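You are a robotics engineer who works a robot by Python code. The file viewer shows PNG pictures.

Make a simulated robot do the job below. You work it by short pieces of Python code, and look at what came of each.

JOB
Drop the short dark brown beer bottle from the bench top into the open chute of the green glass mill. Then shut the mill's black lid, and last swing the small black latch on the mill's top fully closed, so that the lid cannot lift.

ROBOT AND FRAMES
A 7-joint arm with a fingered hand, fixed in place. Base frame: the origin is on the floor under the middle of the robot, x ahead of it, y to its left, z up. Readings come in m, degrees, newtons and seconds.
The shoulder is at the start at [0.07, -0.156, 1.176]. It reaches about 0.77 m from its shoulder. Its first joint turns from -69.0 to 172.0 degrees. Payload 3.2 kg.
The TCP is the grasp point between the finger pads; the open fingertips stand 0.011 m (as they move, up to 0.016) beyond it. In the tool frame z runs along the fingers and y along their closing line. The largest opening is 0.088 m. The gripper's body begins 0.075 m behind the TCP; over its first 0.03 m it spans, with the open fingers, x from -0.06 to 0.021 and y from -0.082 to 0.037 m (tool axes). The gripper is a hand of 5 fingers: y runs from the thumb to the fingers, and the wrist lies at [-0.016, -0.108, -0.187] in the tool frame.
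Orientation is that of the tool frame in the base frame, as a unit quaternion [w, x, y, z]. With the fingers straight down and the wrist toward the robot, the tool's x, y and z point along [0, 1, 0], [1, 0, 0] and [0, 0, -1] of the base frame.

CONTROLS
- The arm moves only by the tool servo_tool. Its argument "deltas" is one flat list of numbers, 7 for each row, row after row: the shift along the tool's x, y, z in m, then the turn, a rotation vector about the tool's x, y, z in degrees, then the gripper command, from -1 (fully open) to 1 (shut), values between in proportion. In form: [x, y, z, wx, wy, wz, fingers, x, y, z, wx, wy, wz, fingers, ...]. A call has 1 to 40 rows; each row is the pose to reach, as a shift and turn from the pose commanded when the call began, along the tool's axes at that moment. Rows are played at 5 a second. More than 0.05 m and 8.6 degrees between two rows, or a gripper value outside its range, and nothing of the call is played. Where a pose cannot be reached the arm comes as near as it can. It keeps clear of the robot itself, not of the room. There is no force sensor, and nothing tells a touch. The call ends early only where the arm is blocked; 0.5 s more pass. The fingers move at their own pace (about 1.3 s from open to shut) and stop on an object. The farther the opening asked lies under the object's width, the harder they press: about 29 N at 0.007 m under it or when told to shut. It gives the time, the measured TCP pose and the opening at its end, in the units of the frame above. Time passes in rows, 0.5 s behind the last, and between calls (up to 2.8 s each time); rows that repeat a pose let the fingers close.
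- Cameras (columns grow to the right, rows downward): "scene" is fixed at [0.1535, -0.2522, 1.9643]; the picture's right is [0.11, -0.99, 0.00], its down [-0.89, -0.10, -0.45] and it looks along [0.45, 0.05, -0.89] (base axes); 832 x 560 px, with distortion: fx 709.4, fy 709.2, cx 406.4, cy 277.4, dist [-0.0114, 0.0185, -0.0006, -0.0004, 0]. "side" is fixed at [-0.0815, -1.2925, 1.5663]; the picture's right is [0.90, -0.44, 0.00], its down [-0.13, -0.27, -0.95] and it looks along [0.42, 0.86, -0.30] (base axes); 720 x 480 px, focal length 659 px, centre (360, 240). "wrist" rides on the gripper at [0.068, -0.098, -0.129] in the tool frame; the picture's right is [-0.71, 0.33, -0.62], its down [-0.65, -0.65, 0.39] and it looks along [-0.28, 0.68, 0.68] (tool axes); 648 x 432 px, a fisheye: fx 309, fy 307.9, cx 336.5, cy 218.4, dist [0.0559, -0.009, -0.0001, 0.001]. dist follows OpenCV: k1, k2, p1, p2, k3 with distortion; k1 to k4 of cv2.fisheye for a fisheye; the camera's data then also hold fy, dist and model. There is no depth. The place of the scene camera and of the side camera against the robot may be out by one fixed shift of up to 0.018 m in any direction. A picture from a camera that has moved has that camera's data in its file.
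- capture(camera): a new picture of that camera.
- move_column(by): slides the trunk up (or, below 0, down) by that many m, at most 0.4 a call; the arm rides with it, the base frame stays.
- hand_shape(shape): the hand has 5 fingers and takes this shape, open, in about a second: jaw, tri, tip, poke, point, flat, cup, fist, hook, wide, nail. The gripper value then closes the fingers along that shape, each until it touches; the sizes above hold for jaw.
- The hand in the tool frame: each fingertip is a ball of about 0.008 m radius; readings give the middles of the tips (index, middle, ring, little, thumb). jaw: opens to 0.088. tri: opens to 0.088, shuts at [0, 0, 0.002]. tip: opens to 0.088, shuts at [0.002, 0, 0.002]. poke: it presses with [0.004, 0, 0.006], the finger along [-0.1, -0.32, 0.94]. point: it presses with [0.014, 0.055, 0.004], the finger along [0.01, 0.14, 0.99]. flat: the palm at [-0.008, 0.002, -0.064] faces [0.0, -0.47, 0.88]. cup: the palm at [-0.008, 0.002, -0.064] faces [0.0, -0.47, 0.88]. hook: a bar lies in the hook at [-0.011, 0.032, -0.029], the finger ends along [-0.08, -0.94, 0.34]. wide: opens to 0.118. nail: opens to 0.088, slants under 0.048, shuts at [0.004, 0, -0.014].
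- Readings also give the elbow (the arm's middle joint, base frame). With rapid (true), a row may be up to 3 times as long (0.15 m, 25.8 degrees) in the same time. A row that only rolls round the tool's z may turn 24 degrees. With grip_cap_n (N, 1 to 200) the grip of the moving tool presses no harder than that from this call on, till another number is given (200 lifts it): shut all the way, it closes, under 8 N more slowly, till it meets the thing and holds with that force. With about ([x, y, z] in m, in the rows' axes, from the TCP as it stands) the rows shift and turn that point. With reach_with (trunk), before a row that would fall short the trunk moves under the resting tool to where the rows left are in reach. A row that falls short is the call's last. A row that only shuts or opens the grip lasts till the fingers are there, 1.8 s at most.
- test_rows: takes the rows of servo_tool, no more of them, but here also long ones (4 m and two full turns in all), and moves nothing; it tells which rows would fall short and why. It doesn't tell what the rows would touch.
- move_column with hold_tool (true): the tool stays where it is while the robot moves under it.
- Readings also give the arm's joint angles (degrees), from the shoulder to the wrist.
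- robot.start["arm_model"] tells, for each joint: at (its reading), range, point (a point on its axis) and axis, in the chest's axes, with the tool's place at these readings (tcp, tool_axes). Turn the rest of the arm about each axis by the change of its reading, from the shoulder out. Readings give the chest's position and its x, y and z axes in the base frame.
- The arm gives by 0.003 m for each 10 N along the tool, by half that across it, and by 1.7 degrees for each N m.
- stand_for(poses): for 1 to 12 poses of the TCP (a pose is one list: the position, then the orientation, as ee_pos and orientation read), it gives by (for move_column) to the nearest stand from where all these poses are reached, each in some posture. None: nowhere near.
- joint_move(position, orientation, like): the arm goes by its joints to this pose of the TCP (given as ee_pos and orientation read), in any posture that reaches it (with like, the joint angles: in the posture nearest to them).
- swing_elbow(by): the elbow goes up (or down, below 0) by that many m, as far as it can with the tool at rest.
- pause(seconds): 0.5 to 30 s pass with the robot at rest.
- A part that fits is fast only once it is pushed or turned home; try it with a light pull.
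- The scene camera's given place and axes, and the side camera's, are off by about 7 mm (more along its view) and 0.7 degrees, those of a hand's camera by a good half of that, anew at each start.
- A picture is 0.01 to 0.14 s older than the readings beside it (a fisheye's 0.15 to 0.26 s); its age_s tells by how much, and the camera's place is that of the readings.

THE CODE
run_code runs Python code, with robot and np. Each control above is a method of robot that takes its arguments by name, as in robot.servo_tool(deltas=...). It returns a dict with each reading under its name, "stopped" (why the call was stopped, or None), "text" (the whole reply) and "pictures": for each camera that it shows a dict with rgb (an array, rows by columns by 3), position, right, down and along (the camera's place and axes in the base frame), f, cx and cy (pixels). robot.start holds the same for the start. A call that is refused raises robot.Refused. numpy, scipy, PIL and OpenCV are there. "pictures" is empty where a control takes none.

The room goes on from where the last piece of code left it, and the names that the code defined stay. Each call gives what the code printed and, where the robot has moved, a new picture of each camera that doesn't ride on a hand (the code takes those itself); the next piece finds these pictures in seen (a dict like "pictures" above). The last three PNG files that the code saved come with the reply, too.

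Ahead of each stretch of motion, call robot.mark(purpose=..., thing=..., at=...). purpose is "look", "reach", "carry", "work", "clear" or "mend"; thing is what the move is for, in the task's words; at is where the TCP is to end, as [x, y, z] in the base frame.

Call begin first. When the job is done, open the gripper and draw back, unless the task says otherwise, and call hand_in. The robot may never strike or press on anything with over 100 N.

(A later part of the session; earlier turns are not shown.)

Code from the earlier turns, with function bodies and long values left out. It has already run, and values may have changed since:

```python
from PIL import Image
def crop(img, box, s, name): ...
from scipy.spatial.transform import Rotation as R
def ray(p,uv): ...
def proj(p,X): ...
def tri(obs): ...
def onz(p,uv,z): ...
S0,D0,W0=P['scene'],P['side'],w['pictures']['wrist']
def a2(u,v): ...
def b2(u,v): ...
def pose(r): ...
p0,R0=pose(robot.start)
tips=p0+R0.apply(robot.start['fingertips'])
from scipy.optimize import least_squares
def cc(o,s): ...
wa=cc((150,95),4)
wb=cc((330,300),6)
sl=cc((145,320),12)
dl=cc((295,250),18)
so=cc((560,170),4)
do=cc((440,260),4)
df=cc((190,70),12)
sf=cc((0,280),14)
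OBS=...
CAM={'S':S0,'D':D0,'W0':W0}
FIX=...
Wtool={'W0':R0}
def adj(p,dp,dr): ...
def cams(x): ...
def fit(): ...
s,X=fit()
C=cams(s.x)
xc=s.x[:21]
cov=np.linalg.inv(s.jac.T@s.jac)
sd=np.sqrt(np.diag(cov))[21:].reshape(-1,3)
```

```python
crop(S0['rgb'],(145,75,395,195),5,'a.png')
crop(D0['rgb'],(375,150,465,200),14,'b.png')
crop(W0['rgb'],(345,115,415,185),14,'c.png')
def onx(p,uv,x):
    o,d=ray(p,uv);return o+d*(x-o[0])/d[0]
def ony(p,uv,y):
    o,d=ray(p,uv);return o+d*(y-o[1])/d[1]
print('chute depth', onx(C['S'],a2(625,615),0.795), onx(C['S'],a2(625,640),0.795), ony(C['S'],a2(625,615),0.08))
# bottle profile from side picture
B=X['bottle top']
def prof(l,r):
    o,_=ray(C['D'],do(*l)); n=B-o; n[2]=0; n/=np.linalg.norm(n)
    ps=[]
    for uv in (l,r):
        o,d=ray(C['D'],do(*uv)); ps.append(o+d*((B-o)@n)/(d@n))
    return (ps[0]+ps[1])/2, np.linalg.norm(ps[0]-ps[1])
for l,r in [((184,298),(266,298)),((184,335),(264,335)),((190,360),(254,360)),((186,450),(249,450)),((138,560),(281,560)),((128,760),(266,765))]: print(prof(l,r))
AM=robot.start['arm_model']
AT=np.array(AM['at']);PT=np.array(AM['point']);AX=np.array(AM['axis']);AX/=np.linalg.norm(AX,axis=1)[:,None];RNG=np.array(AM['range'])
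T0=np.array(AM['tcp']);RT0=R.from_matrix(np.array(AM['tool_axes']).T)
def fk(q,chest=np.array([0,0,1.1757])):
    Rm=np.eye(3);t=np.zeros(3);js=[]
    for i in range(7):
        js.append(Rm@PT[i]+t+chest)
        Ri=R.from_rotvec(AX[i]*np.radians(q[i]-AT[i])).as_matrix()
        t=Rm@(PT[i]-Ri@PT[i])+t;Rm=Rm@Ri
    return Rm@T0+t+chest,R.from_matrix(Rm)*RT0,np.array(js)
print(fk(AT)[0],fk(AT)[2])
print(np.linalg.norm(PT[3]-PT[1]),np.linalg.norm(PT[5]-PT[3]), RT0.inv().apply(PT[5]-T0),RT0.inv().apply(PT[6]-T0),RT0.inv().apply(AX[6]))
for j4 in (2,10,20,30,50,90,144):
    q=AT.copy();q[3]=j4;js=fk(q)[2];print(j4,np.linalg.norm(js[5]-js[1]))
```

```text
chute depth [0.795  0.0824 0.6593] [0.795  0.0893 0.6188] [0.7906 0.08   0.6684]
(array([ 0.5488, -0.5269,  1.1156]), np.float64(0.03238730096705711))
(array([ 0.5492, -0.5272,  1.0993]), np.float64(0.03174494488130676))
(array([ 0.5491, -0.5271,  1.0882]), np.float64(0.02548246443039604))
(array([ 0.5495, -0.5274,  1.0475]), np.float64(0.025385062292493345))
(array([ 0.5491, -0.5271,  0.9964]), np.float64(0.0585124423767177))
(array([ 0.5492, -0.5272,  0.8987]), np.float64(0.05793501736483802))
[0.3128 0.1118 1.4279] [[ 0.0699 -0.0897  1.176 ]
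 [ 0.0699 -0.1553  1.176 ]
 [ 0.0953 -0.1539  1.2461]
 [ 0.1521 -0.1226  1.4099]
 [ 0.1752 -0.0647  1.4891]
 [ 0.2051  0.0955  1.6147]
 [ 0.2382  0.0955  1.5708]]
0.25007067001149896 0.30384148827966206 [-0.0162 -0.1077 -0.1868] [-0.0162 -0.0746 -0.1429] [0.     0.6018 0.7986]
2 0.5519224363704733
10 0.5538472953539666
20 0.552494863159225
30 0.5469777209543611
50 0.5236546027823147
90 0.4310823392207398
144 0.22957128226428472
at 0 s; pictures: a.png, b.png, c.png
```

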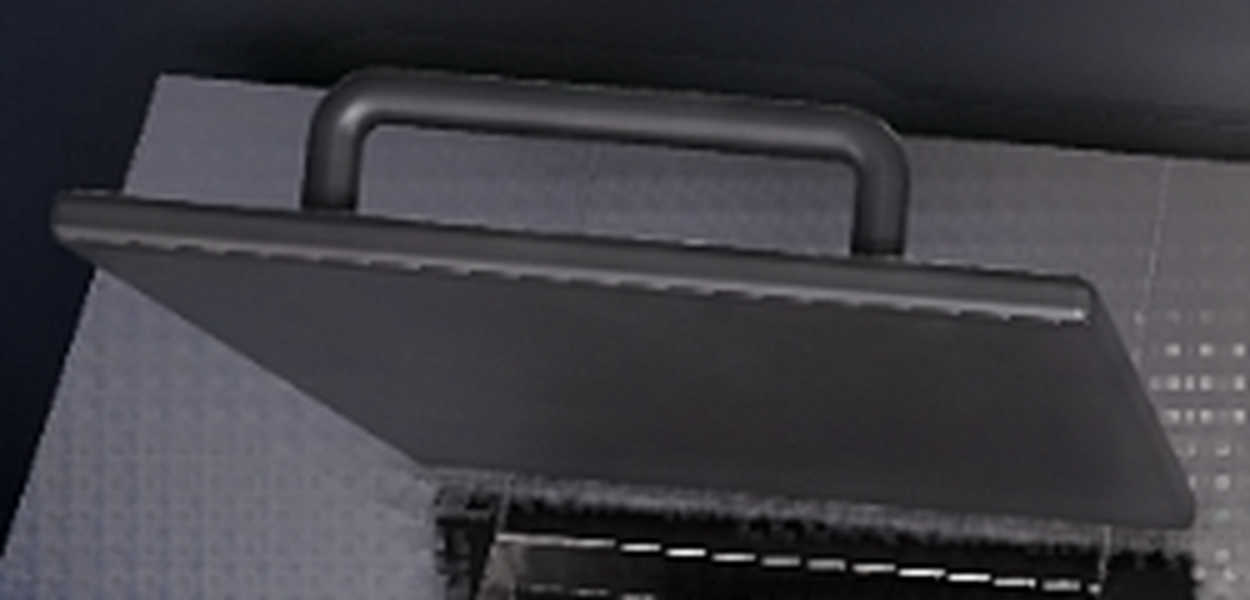

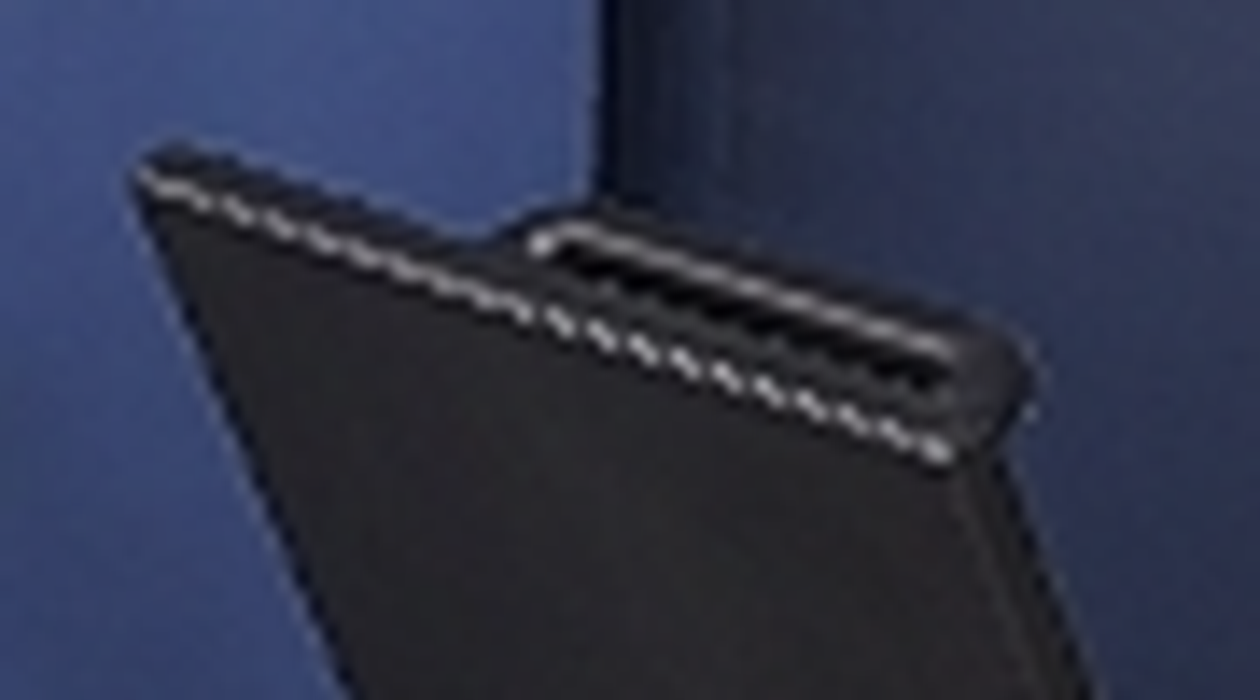

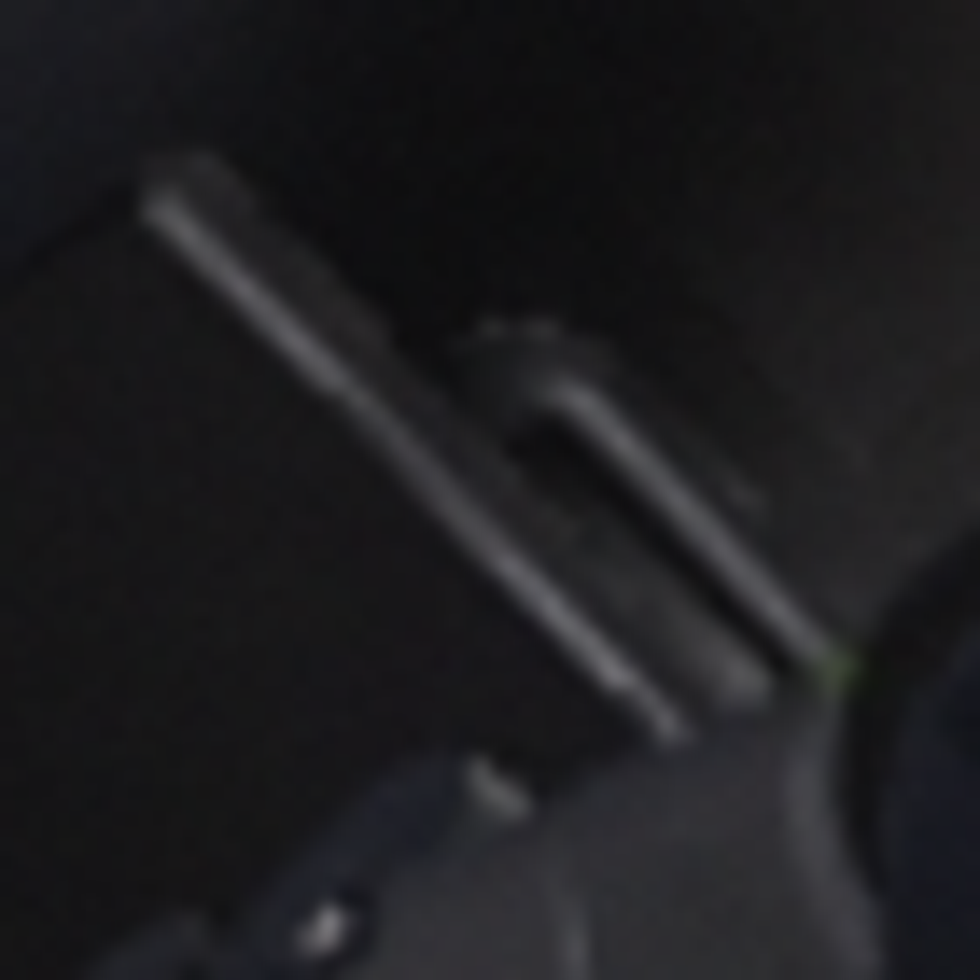

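```python
sa=cc((145,75),5);db=cc((375,150),14);wc=cc((345,115),14)
def liney(obs):
    A=[];b=[]
    for p,uv in obs:
        o,d=ray(p,uv);n=np.array([d[2],-d[0]]);n/=np.linalg.norm(n);A.append(n);b.append(n@o[[0,2]])
    x=np.linalg.lstsq(np.array(A),np.array(b),rcond=None)[0];return x,np.array(A)@x-b
print('bar',liney([(C['S'],sa(450,99)),(C['S'],sa(800,128)),(C['D'],db(650,242)),(C['D'],db(900,318)),(C['W0'],wc(700,510))]))
print('lid edge low',liney([(C['S'],sa(200,250)),(C['S'],sa(1000,316)),(C['D'],db(300,242)),(C['D'],db(850,430)),(C['W0'],wc(400,455))]))
print('lid edge up',liney([(C['S'],sa(200,200)),(C['S'],sa(1000,272)),(C['D'],db(300,185)),(C['W0'],wc(290,250))]))
print('posts',onx(C['S'],sa(331,170),0.73),onx(C['S'],sa(882,210),0.73), np.linalg.norm(onz(C['S'],sa(303,190),1.27)-onz(C['S'],sa(357,194),1.27)))
def Rt(yaw,pitch,roll=0):
    # base: fingers down, wrist toward robot; pitch>0 tips the fingers forward; yaw about base z; roll about heading
    R0_=R.from_matrix(np.array([[0,1,0],[1,0,0],[0,0,-1.]]).T)
    return R.from_euler('z',yaw,degrees=True)*R.from_euler('y',-pitch,degrees=True)*R.from_euler('x',roll,degrees=True)*R0_
def ik(p,r,q0,chest=np.array([0,0,1.1757]),wreg=0.0005):
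    def f(q):
        pp,rr,_=fk(q,chest);return np.r_[(pp-p)*100,(rr*r.inv()).as_rotvec()*20,(q-q0)*wreg]
    s=least_squares(f,np.clip(q0,RNG[:,0]+1,RNG[:,1]-1),bounds=(RNG[:,0],RNG[:,1]))
    pp,rr,js=fk(s.x,chest);return s.x,np.linalg.norm(pp-p),np.degrees((rr*r.inv()).magnitude()),js
def quat(r):
    q=r.as_quat();return [float(q[3]),float(q[0]),float(q[1]),float(q[2])]
qn=np.array([60,30,0,60,0,0,0.])
for name,p,r in [('bottle top',[.549,-.527,1.085],Rt(-35,0)),('bottle top',[.549,-.527,1.085],Rt(-20,20)),('bottle up',[.549,-.527,1.23],Rt(-35,0)),('bottle up',[.549,-.527,1.23],Rt(-20,20)),('bottle up',[.549,-.527,1.23],Rt(-20,35)),('chute up',[.62,-.02,1.23],Rt(15,0)),('chute up',[.62,-.02,1.23],Rt(15,20)),('chute',[.62,-.02,1.05],Rt(15,20)),('handle',[.74,-.02,1.28],Rt(0,35)),('handle',[.74,-.02,1.28],Rt(0,45)),('closed',[.55,-.02,1.05],Rt(0,30)),('latch0',[.496,.1,1.04],Rt(0,0)),('latch1',[.52,.08,1.04],Rt(-90,0)),('latch0b',[.496,.1,1.04],Rt(90,0))]:
    for q0 in (qn,AT):
        q,e,a,js=ik(np.array(p),r,q0);print(name,np.round(q),round(e,4),round(a,1),js[3])
```

```text
bar (array([0.7398, 1.2789]), array([ 0.0002, -0.0001, -0.0002,  0.0004, -0.0003]))
lid edge low (array([0.6869, 1.2791]), array([-0.0002, -0.0001, -0.0003, -0.0005,  0.0011]))
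lid edge up (array([0.6966, 1.2846]), array([ 0.0008, -0.0007,  0.0002, -0.0003]))
posts [0.73   0.0547 1.2598] [ 0.73   -0.0881  1.2617] 0.013811937056183136
bottle top [142.  30. -27.  58.  -0. -38.  -6.] 0.0 0.0 [ 0.2187 -0.2905  1.3247]
bottle top [ 124.   70.   61.   58.   84.   64. -156.] 0.0 0.0 [ 0.1679 -0.38    1.2252]
bottle top [165.  48. -23.  79. -11. -11. -29.] 0.0 0.0 [ 0.1371 -0.3464  1.3226]
bottle top [ 126.   90.   62.   79.   77.   42. -166.] 0.0 0.0 [ 0.0989 -0.4036  1.1811]
bottle up [130.  34. -15.  12.  -6. -73.  -4.] 0.0005 0.2 [ 0.2417 -0.301   1.2845]
bottle up [ 130.   49.   65.   27.   90.   78. -172.] 0.0027 0.9 [ 0.2174 -0.3265  1.2831]
bottle up [166.  35. -24.  64.  -3. -32. -26.] 0.0 0.0 [ 0.1419 -0.3082  1.3603]
bottle up [ 157.   73.   42.   66.   90.   55. -172.] 0.0016 0.9 [ 0.1239 -0.3882  1.2494]
bottle up [170.  28. -36.  81.  65. -17. -87.] 0.0 0.0 [ 0.1288 -0.2871  1.3802]
bottle up [ 136.   90.   71.   81.   72.   45. -166.] 0.0 0.0 [ 0.0957 -0.4037  1.1894]
chute up [146.  -2.  17.  53.  -8. -57.   0.] 0.0 0.0 [ 0.2297 -0.1379  1.3675]
chute up [ 122.   19.   81.   53.  101.   75. -159.] 0.0 0.0 [ 0.2783 -0.2084  1.3036]
chute up [162.   2.  16.  85. -10. -21.   3.] 0.0 0.0 [ 0.1736 -0.1581  1.4035]
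chute up [ 127.   36.   76.   85.   84.   54. -139.] 0.0 0.0 [ 0.2481 -0.2798  1.2995]
chute [ 121.   37.   54.   99. -125.  -35.   74.] 0.0 0.0 [ 0.2598 -0.2867  1.272 ]
chute [ 111.   42.   68.   99.   53.   42. -114.] 0.0 0.0 [ 0.2637 -0.3009  1.2373]
handle [139. -18.  -7.  48.  -1. -21.  20.] 0.0 0.0 [ 0.2461 -0.0817  1.3374]
handle [ 122.   11.   68.   48.   74.   44. -128.] 0.0 0.0 [ 0.2858 -0.1784  1.3001]
handle [137.   5.  34.  61.  69.  27. -92.] 0.0 0.0 [ 0.2555 -0.1626  1.3434]
handle [ 122.   18.   68.   61.   50.   41. -107.] 0.0 0.0 [ 0.2836 -0.2067  1.2952]
closed [155.  -0.  24. 123.  37.  41. -30.] 0.0 0.0 [ 0.199  -0.1437  1.3898]
closed [119.  41.  58. 123.  29.  67. -76.] 0.0 0.0 [ 0.2549 -0.3008  1.2605]
latch0 [162. -23.  30.  99. -28. -26.  60.] 0.0 0.0 [ 0.1609 -0.0455  1.3814]
latch0 [123.  14.  67.  99.  81.  67. -92.] 0.0 0.0 [ 0.2839 -0.1919  1.3001]
latch1 [ 104.  -23.   69.   30.  -86. -115.  134.] 0.0038 1.3 [ 0.2841 -0.0341  1.2203]
latch1 [104. -23.  69.  30.  94. 115. -46.] 0.0039 1.3 [ 0.2841 -0.0341  1.2204]
latch0b [122.  16.  53.  76. -20. -51. -61.] 0.0 0.0 [ 0.2871 -0.2014  1.291 ]
latch0b [ 115.   31.   69.  108.   90.   37. -172.] 0.036 24.5 [ 0.2787 -0.2611  1.2638]
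at 0 s; pictures: none, as the robot has not moved
```

```python
from scipy.spatial.transform import Slerp
CMD=[p0.copy(),R0]
def g_of(gap): return float(np.clip(1-2*gap/0.088,-1,1))
def rows_of(path,base=None):
    pb,rb=base or CMD;out=[]
    for p,r,g in path:
        out+=list(rb.inv().apply(np.array(p)-pb))+list(np.degrees((rb.inv()*r).as_rotvec()))+[g]
    return [float(v) for v in out]
def test(path):
    r=robot.test_rows(deltas=rows_of(path));print(r['text']);return r
HX,HZ=0.818,1.007
def barpos(th):
    d=np.array([0.7398-HX,1.2789-HZ]);rad=np.hypot(*d);a=np.arctan2(d[1],-d[0])-np.radians(64.8-th)
    return np.array([HX-rad*np.cos(a),-0.017,HZ+rad*np.sin(a)])
print(barpos(0),barpos(35))
for yb in (-35,-55):
    path=[([.50,-.40,1.25],Rt(yb*.8,0),-1),([.549,-.527,1.15],Rt(yb,0),-1),([.549,-.527,1.085],Rt(yb,0),-1),([.549,-.52,1.14],Rt(yb,0),1),([.56,-.38,1.225],Rt(yb*.7,0),1),([.615,-.05,1.225],Rt(0,0),1),([.63,-.02,1.06],Rt(0,0),1),([.60,-.02,1.25],Rt(0,15),-1),([.66,-.01,1.34],Rt(0,35),-1),([.71,-.01,1.26],Rt(0,35),-1),(barpos(35),Rt(0,5),1),(barpos(0),Rt(0,25),1),([.53,.1,1.06],Rt(10,20),-1),([.56,.06,1.055],Rt(-45,20),-1)]
    r=test(path)
print({k:v for k,v in r.items() if k!='text'})
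```

```text
[ 0.5387 -0.017   1.052 ] [ 0.615  -0.017   1.2041]
every row is in reach
fingertips at the last pose, as now bent (base frame): [[0.6, 0.034, 1.073], [0.589, 0.018, 1.07], [0.574, 0.007, 1.073], [0.554, 0.002, 1.09], [0.526, 0.095, 1.035]]
every row is in reach
fingertips at the last pose, as now bent (base frame): [[0.6, 0.034, 1.073], [0.589, 0.018, 1.07], [0.574, 0.007, 1.073], [0.554, 0.002, 1.09], [0.526, 0.095, 1.035]]
{'stopped': None, 'every row is in reach': '', 'fingertips at the last pose, as now bent (base frame)': [[0.6, 0.034, 1.073], [0.589, 0.018, 1.07], [0.574, 0.007, 1.073], [0.554, 0.002, 1.09], [0.526, 0.095, 1.035]], 'pictures': {}}
at 0 s; pictures: scene, side
```

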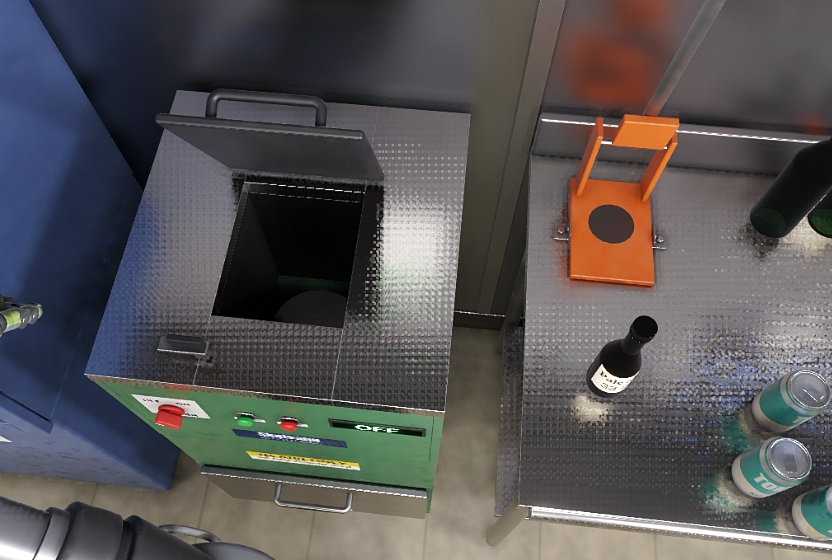

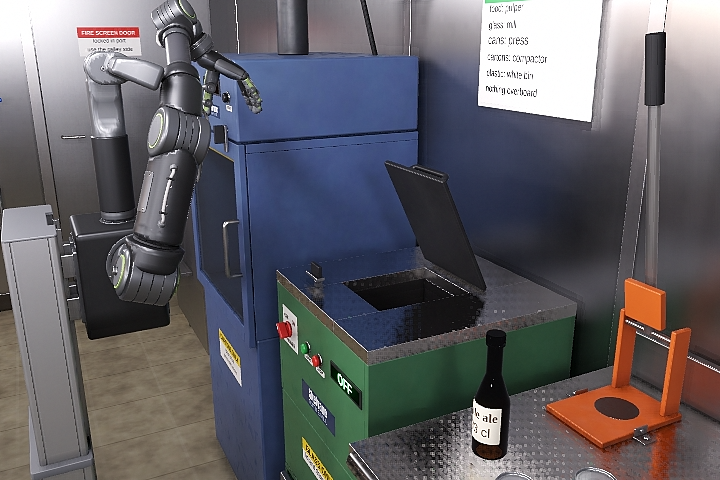

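```python
from scipy.interpolate import PchipInterpolator
def smooth(wps,vmax=0.04,wmax=6.5,ease=(2,3)):
    # wps: rows of x,y,z,yaw,pitch,roll,grip (first = present pose)
    W=np.array(wps,float)
    d=np.maximum(np.linalg.norm(np.diff(W[:,:3],axis=0),axis=1)/vmax,np.linalg.norm(np.diff(W[:,3:6],axis=0),axis=1)/wmax)
    s=np.r_[0,np.cumsum(np.maximum(d,1e-3))];f=PchipInterpolator(s,W)
    u=np.linspace(0,s[-1],600);Q=f(u)
    dd=np.maximum(np.linalg.norm(np.diff(Q[:,:3],axis=0),axis=1)/vmax,np.linalg.norm(np.diff(Q[:,3:6],axis=0),axis=1)/wmax)
    L=np.r_[0,np.cumsum(dd+1e-9)]
    n=1
    while True:
        v=np.minimum(1,np.minimum((np.arange(n)+1)/(ease[0]+1),(n-np.arange(n))/(ease[1]+1)))
        if v.sum()>=L[-1]:break
        n+=1
    return [f(np.interp(c,L,u)) for c in np.cumsum(v)/v.sum()*L[-1]]
def topath(Q): return [(q[:3],Rt(*q[3:6]),float(np.clip(q[6],-1,1))) for q in Q]
def go(Q,**kw):
    global CUR,last
    path=topath(Q);r=robot.servo_tool(deltas=rows_of(path),**kw);last=r
    CMD[0],CMD[1]=np.array(path[-1][0]),path[-1][1];CUR=list(Q[-1])
    p,rr=pose(r);print(r['text']);print('rows',len(Q),'err',p-CMD[0],np.degrees((rr*CMD[1].inv()).as_rotvec()))
    return r
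def wrist(name=None):
    w=robot.capture(camera='wrist')['pictures']['wrist']
    return w
def cw(wp,r):
    rr=pose(r)[1];return adj(wp,rr.apply(xc[15:18]),rr.apply(xc[18:21]))
CUR=[*p0,0,0,0,-1]
Q=smooth([CUR,[.46,-.22,1.31,-22,0,0,-1],[.535,-.48,1.205,-42,0,0,-1],[.549,-.527,1.15,-45,0,0,-1]],vmax=0.045)
t=test(topath(Q))
if 'every row is in reach' in t['text']:
    robot.mark(purpose='reach',thing='short dark brown beer bottle',at=[.549,-.527,1.085])
    r1=go(Q)
    W1=wrist();Image.fromarray(W1['rgb']).resize((1296,864),Image.LANCZOS).save('a.png')
    print(proj(cw(W1,r1),[[.549,-.527,z] for z in (1.1176,1.097,1.047,0.9)]))
```

```text
every row is in reach
fingertips at the last pose, as now bent (base frame): [[0.591, -0.555, 1.151], [0.579, -0.57, 1.147], [0.566, -0.582, 1.151], [0.55, -0.592, 1.17], [0.513, -0.489, 1.148]]
t: 4.5
ee_pos: [0.5502, -0.5282, 1.1498]
orientation: [0.0, 0.924, 0.381, 0.0]
finger_gap: 0.088
shape: jaw
fingertips: [[0.0089, 0.0496, -0.0012], [-0.0102, 0.0525, 0.0029], [-0.0276, 0.0507, -0.0009], [-0.0453, 0.0464, -0.0194], [0.0002, -0.0519, 0.0022]]
joint angles: [128.0, 62.1, 62.5, 51.1, 79.8, 74.0, -148.8]
elbow: [0.1877, -0.3639, 1.2502]
joints allow a turn about the tool's z of: [40.0, -10.0]
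trunk travel left (down, up): [-0.801, 0.039]
chest position: [0.0003, -0.003, 1.1745]
chest axes: [[1.0, 0.0, -0.0006], [0.0, 1.0, 0.002], [0.0006, -0.002, 1.0]]
rows 20 err [ 0.0012 -0.0012 -0.0002] [ 0.      0.     -0.1836]
[[299.9857 283.9798]
 [283.9147 290.6085]
 [253.6739 302.839 ]
 [204.0655 322.205 ]]
at 5 s; pictures: scene, side, a.png
```

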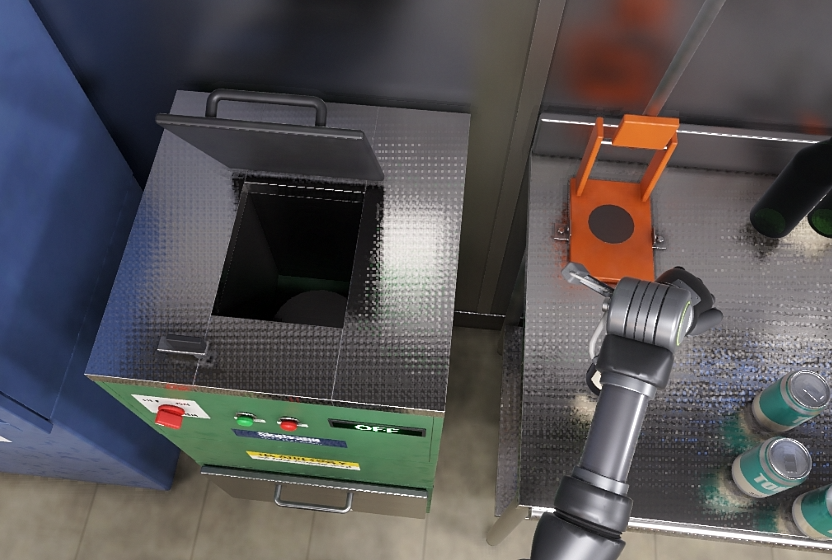

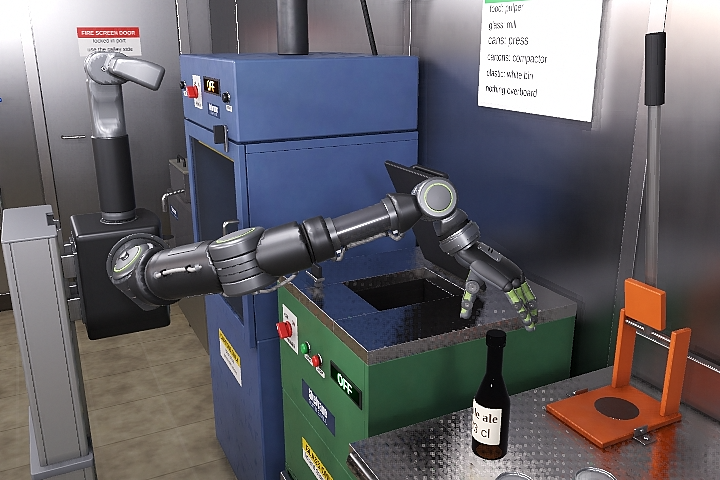

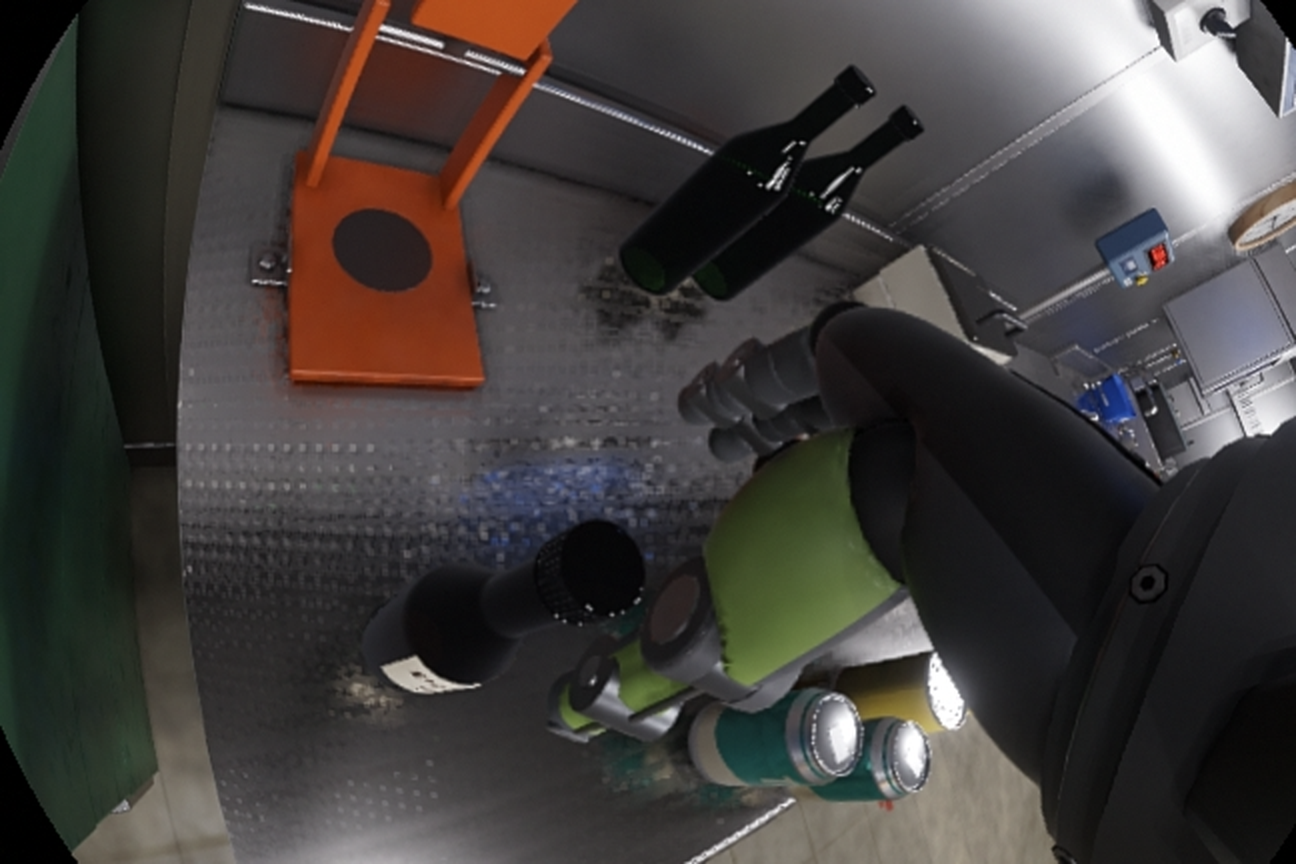

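```python
Q=smooth([CUR,[.5483,-.526,1.085,-45,0,0,g_of(0.062)]],vmax=0.022,ease=(1,2))
Q+= [np.r_[Q[-1][:6],1.0]]*1
r2=go(Q+[Q[-1]],grip_cap_n=24)
W2=wrist();Image.fromarray(W2['rgb']).resize((1296,864),Image.LANCZOS).save('a.png')
D=robot.capture(camera='side')['pictures']['side'];crop(D['rgb'],(420,240,570,470),4,'b.png')
```

```text
t: 8.8
ee_pos: [0.5479, -0.5269, 1.087]
orientation: [0.002, 0.924, 0.381, -0.001]
finger_gap: 0.0173
shape: jaw
fingertips: [[0.008, 0.0244, 0.0028], [-0.0108, 0.0165, 0.0058], [-0.0283, 0.0174, 0.001], [-0.0441, 0.0196, -0.0123], [0.0016, -0.0146, 0.0022]]
joint angles: [124.7, 68.7, 59.5, 61.1, 77.2, 67.7, -142.2]
elbow: [0.17, -0.3778, 1.2274]
joints allow a turn about the tool's z of: [50.0, -20.0]
trunk travel left (down, up): [-0.801, 0.039]
chest position: [0.0, -0.0029, 1.1745]
chest axes: [[1.0, 0.0, -0.0004], [0.0, 1.0, 0.0019], [0.0004, -0.0019, 1.0]]
rows 7 err [-0.0004 -0.0009  0.002 ] [-0.2557  0.0182 -0.1836]
at 9 s; pictures: scene, side, a.png, b.png
```

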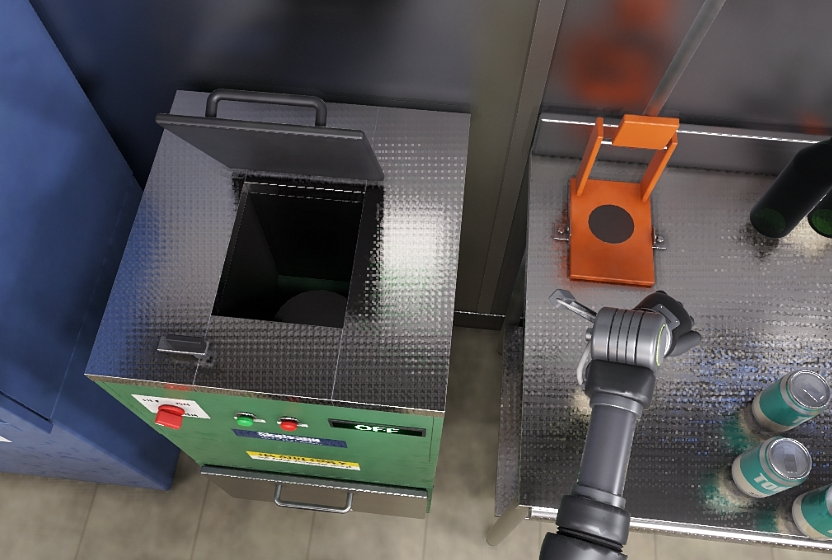

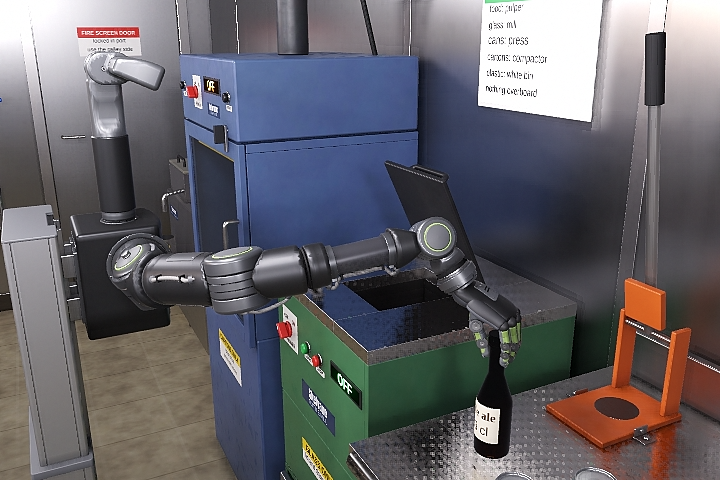

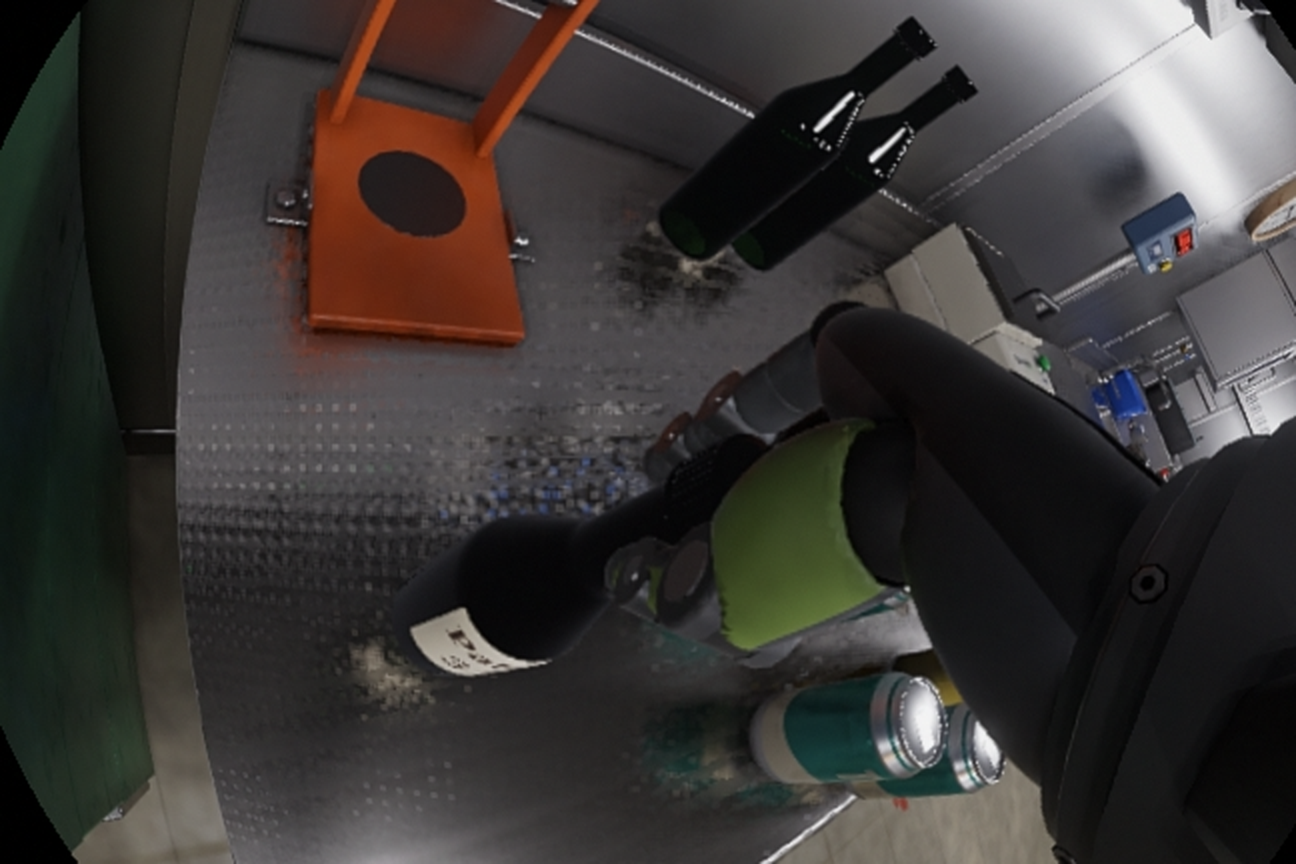

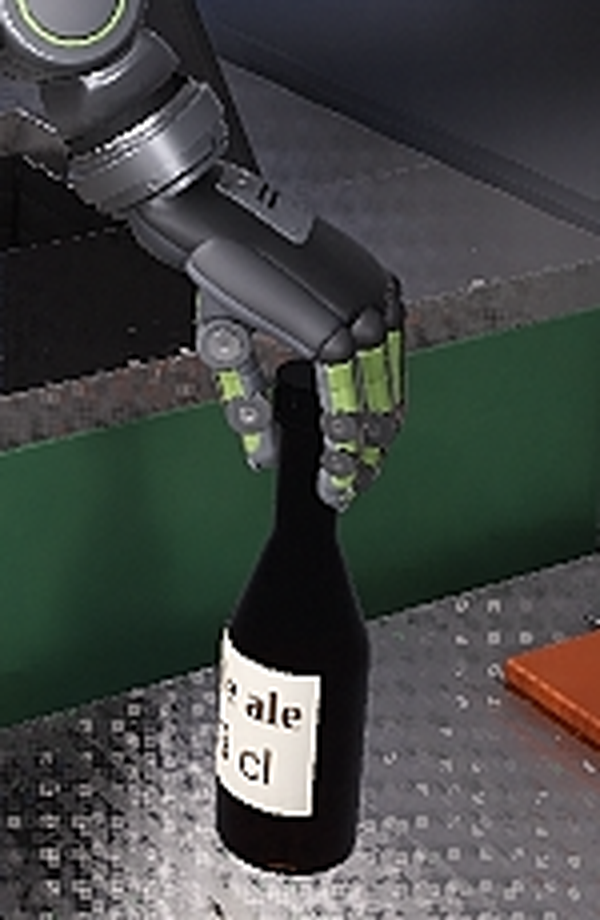

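```python
robot.mark(purpose='carry',thing='short dark brown beer bottle',at=[.63,-.02,1.06])
Q=smooth([CUR,[.5483,-.524,1.135,-45,0,0,1]],vmax=0.025,ease=(2,1))
r3=go(Q)
W3=wrist();Image.fromarray(W3['rgb']).resize((1296,864),Image.LANCZOS).save('a.png')
D=robot.capture(camera='side')['pictures']['side'];crop(D['rgb'],(420,220,570,470),4,'b.png')
```

```text
t: 10.9
ee_pos: [0.5481, -0.5249, 1.1339]
orientation: [0.0, 0.924, 0.381, 0.0]
finger_gap: 0.0183
shape: jaw
fingertips: [[0.0087, 0.0231, 0.0028], [-0.0087, 0.018, 0.0058], [-0.028, 0.017, 0.0017], [-0.0441, 0.0196, -0.0123], [0.001, -0.0138, 0.0018]]
joint angles: [128.4, 64.5, 61.1, 55.7, 78.9, 72.9, -146.1]
elbow: [0.1799, -0.3696, 1.2447]
joints allow a turn about the tool's z of: [40.0, -20.0]
trunk travel left (down, up): [-0.801, 0.039]
chest position: [0.0006, -0.0033, 1.1745]
chest axes: [[1.0, 0.0, -0.0009], [0.0, 1.0, 0.0024], [0.0009, -0.0024, 1.0]]
rows 4 err [-0.0002 -0.0009 -0.0011] [ 0.      0.     -0.1836]
at 11 s; pictures: scene, side, a.png, b.png
```

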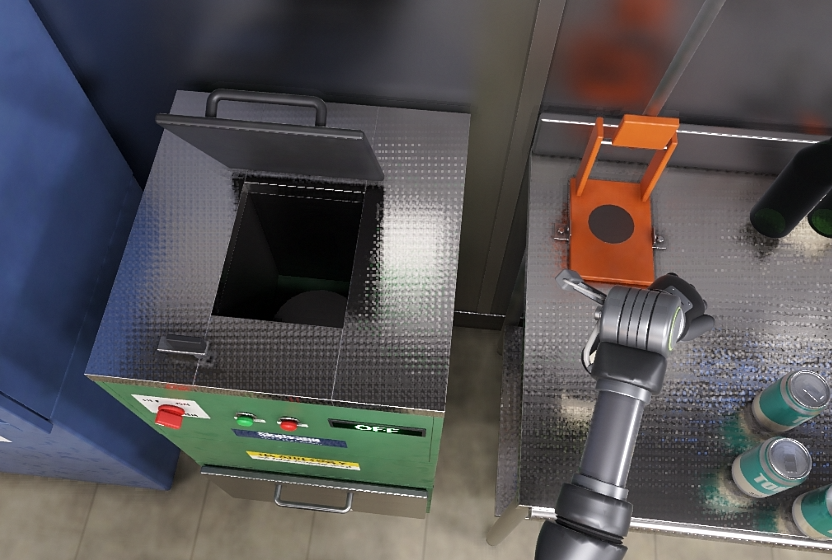

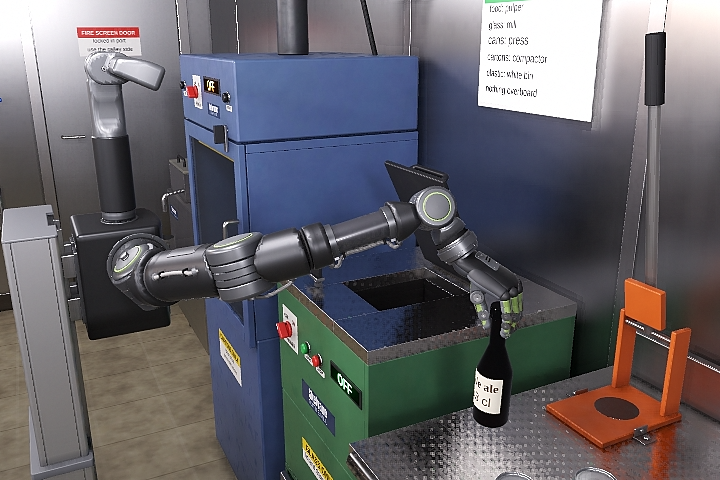

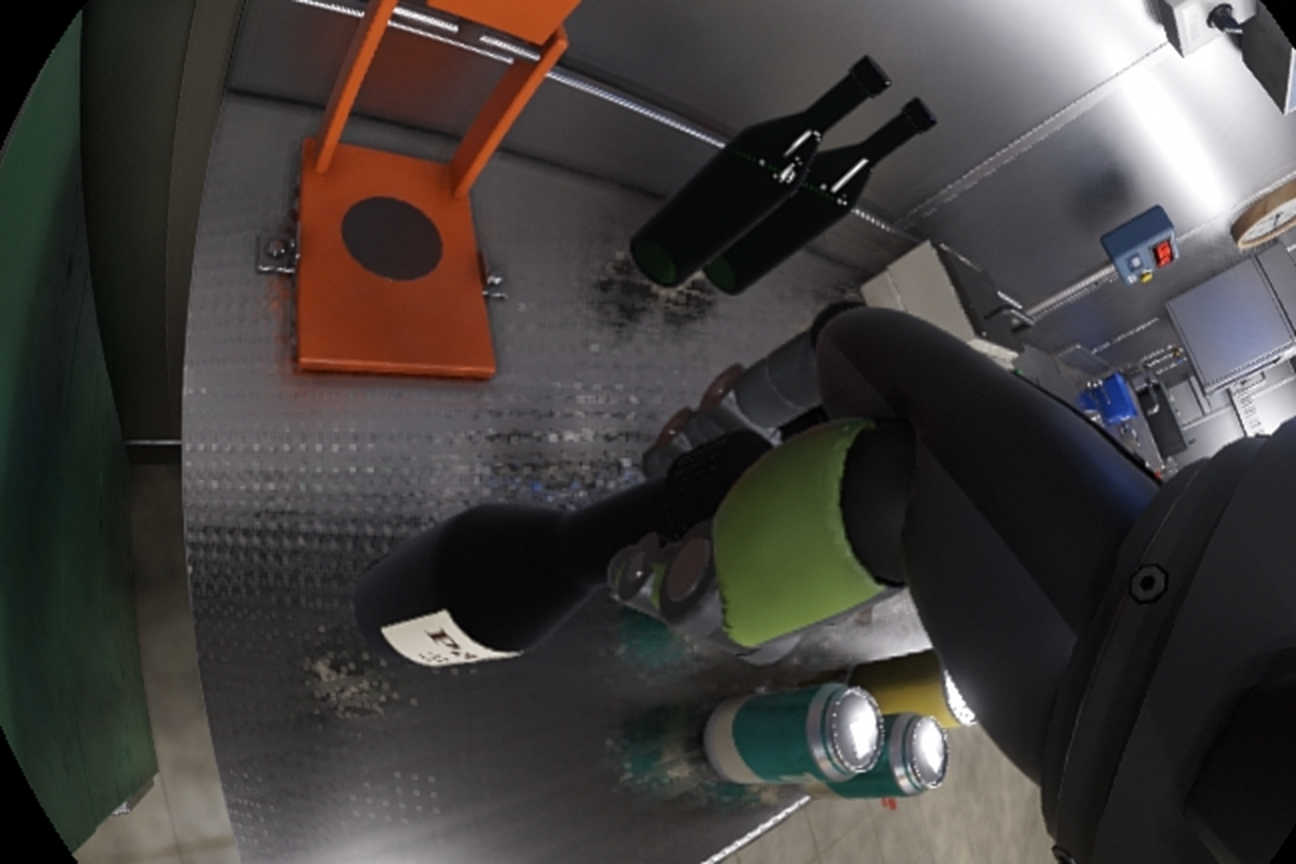

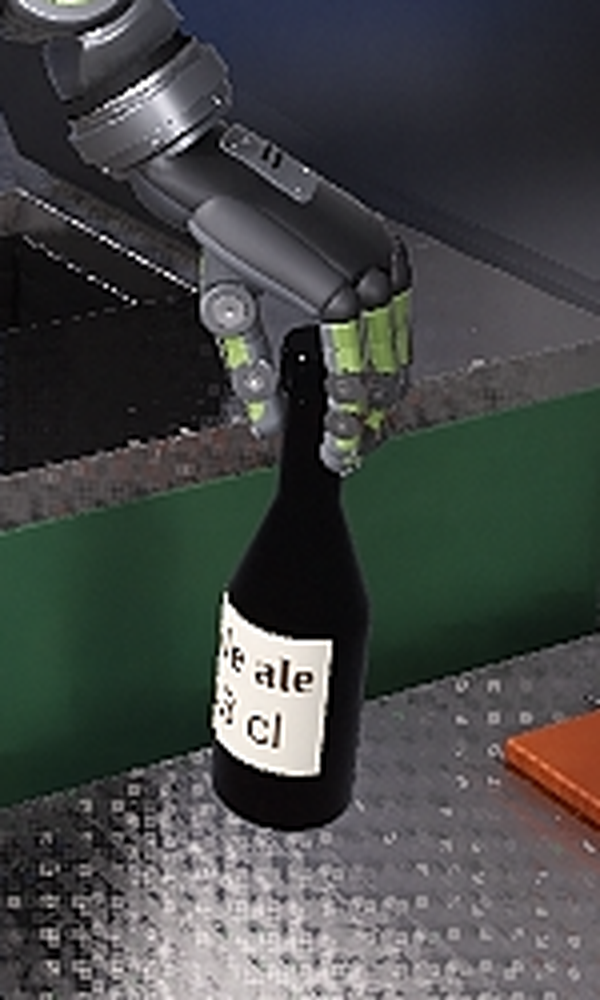

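```python
Xb,e=tri([(C['D'],(420+282/4,220+800/4)),(cw(W3,r3),(404/2,603/2))])
p,rr=pose(r3);bt=rr.inv().apply(Xb-p);print(Xb,e,bt)
Q=smooth([CUR,[.548,-.49,1.195,-42,0,0,1],[.555,-.38,1.232,-34,0,0,1],[.59,-.17,1.232,-14,0,0,1],[.615,-.035,1.225,0,0,0,1]],vmax=0.04,ease=(2,3))
for q in Q: print(q[:4], q[:3]+Rt(*q[3:6]).apply(bt))
t=test(topath(Q))
```

```text
[ 0.5653 -0.5084  0.9427] [0.0010494952814899953, 0.0010494952814900965] [0.0238 0.0005 0.1912]
[  0.5482  -0.5198   1.1476 -44.5769] [ 0.5652 -0.5031  0.9564]
[  0.548   -0.5087   1.1717 -43.5767] [ 0.5648 -0.4918  0.9805]
[  0.5481  -0.4819   1.2006 -41.3622] [ 0.5642 -0.4644  1.0094]
[  0.5498  -0.4463   1.2182 -38.8216] [ 0.5652 -0.428   1.027 ]
[  0.5526  -0.4081   1.2291 -36.1403] [ 0.5671 -0.3891  1.0379]
[  0.5561  -0.3685   1.232  -33.0534] [ 0.5695 -0.3488  1.0408]
[  0.5611  -0.329    1.232  -29.5853] [ 0.5733 -0.3085  1.0408]
[  0.5676  -0.2896   1.232  -25.891 ] [ 0.5784 -0.2684  1.0408]
[  0.5748  -0.2504   1.232  -22.0507] [ 0.5842 -0.2285  1.0408]
[  0.5824  -0.2112   1.232  -18.1332] [ 0.5902 -0.1887  1.0408]
[  0.5896  -0.172    1.232  -14.2029] [ 0.5959 -0.149   1.0408]
[  0.5967  -0.1328   1.2312 -10.2461] [ 0.6014 -0.1094  1.04  ]
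[ 0.6039 -0.0936  1.2292 -6.2015] [ 0.6069 -0.07    1.038 ]
[ 0.6094 -0.0643  1.2271 -3.1191] [ 0.6112 -0.0405  1.0359]
[ 0.6131 -0.0448  1.2257 -1.0435] [ 0.614  -0.0209  1.0345]
[ 0.615 -0.035  1.225 -0.   ] [ 0.6155 -0.0112  1.0338]
every row is in reach
fingertips at the last pose, as now bent (base frame): [[0.639, -0.026, 1.222], [0.634, -0.043, 1.219], [0.633, -0.062, 1.224], [0.635, -0.078, 1.237], [0.602, -0.033, 1.223]]
at 11 s; pictures: scene, side
```

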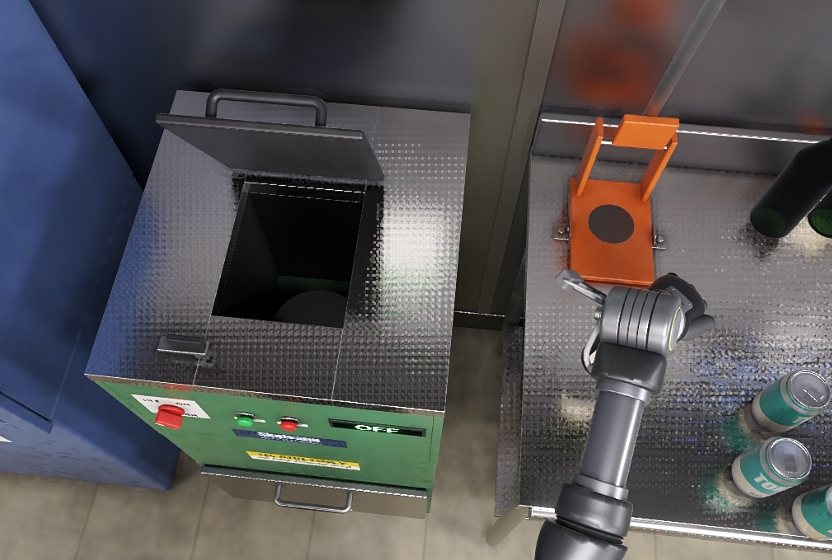

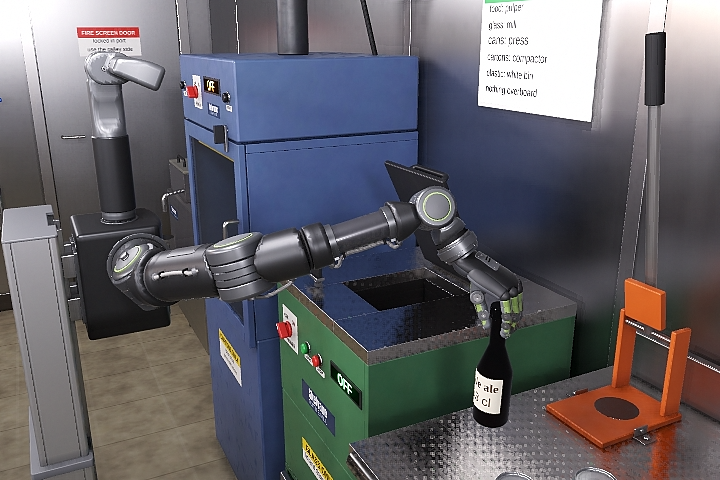

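```python
r4=go(Q)
W4=wrist();Image.fromarray(W4['rgb']).resize((1296,864),Image.LANCZOS).save('a.png')
D=robot.capture(camera='side')['pictures']['side'];crop(D['rgb'],(280,80,500,340),4,'b.png')
```

```text
t: 14.7
ee_pos: [0.6154, -0.0333, 1.2266]
orientation: [-0.004, 0.708, 0.707, -0.001]
finger_gap: 0.0169
shape: jaw
fingertips: [[0.0091, 0.0222, 0.0033], [-0.0103, 0.0169, 0.0054], [-0.028, 0.017, 0.0017], [-0.0441, 0.0196, -0.0123], [-0.0019, -0.0158, 0.0026]]
joint angles: [125.1, 19.5, 78.0, 58.5, 95.3, 78.5, -141.1]
elbow: [0.2713, -0.2114, 1.3072]
joints allow a turn about the tool's z of: [40.0, -20.0]
trunk travel left (down, up): [-0.801, 0.039]
chest position: [0.0015, -0.002, 1.1758]
chest axes: [[1.0, 0.0, -0.0014], [0.0, 1.0, 0.0009], [0.0014, -0.0009, 1.0]]
rows 16 err [0.0004 0.0017 0.0016] [ 0.2429  0.4049 -0.081 ]
at 15 s; pictures: scene, side, a.png, b.png
```

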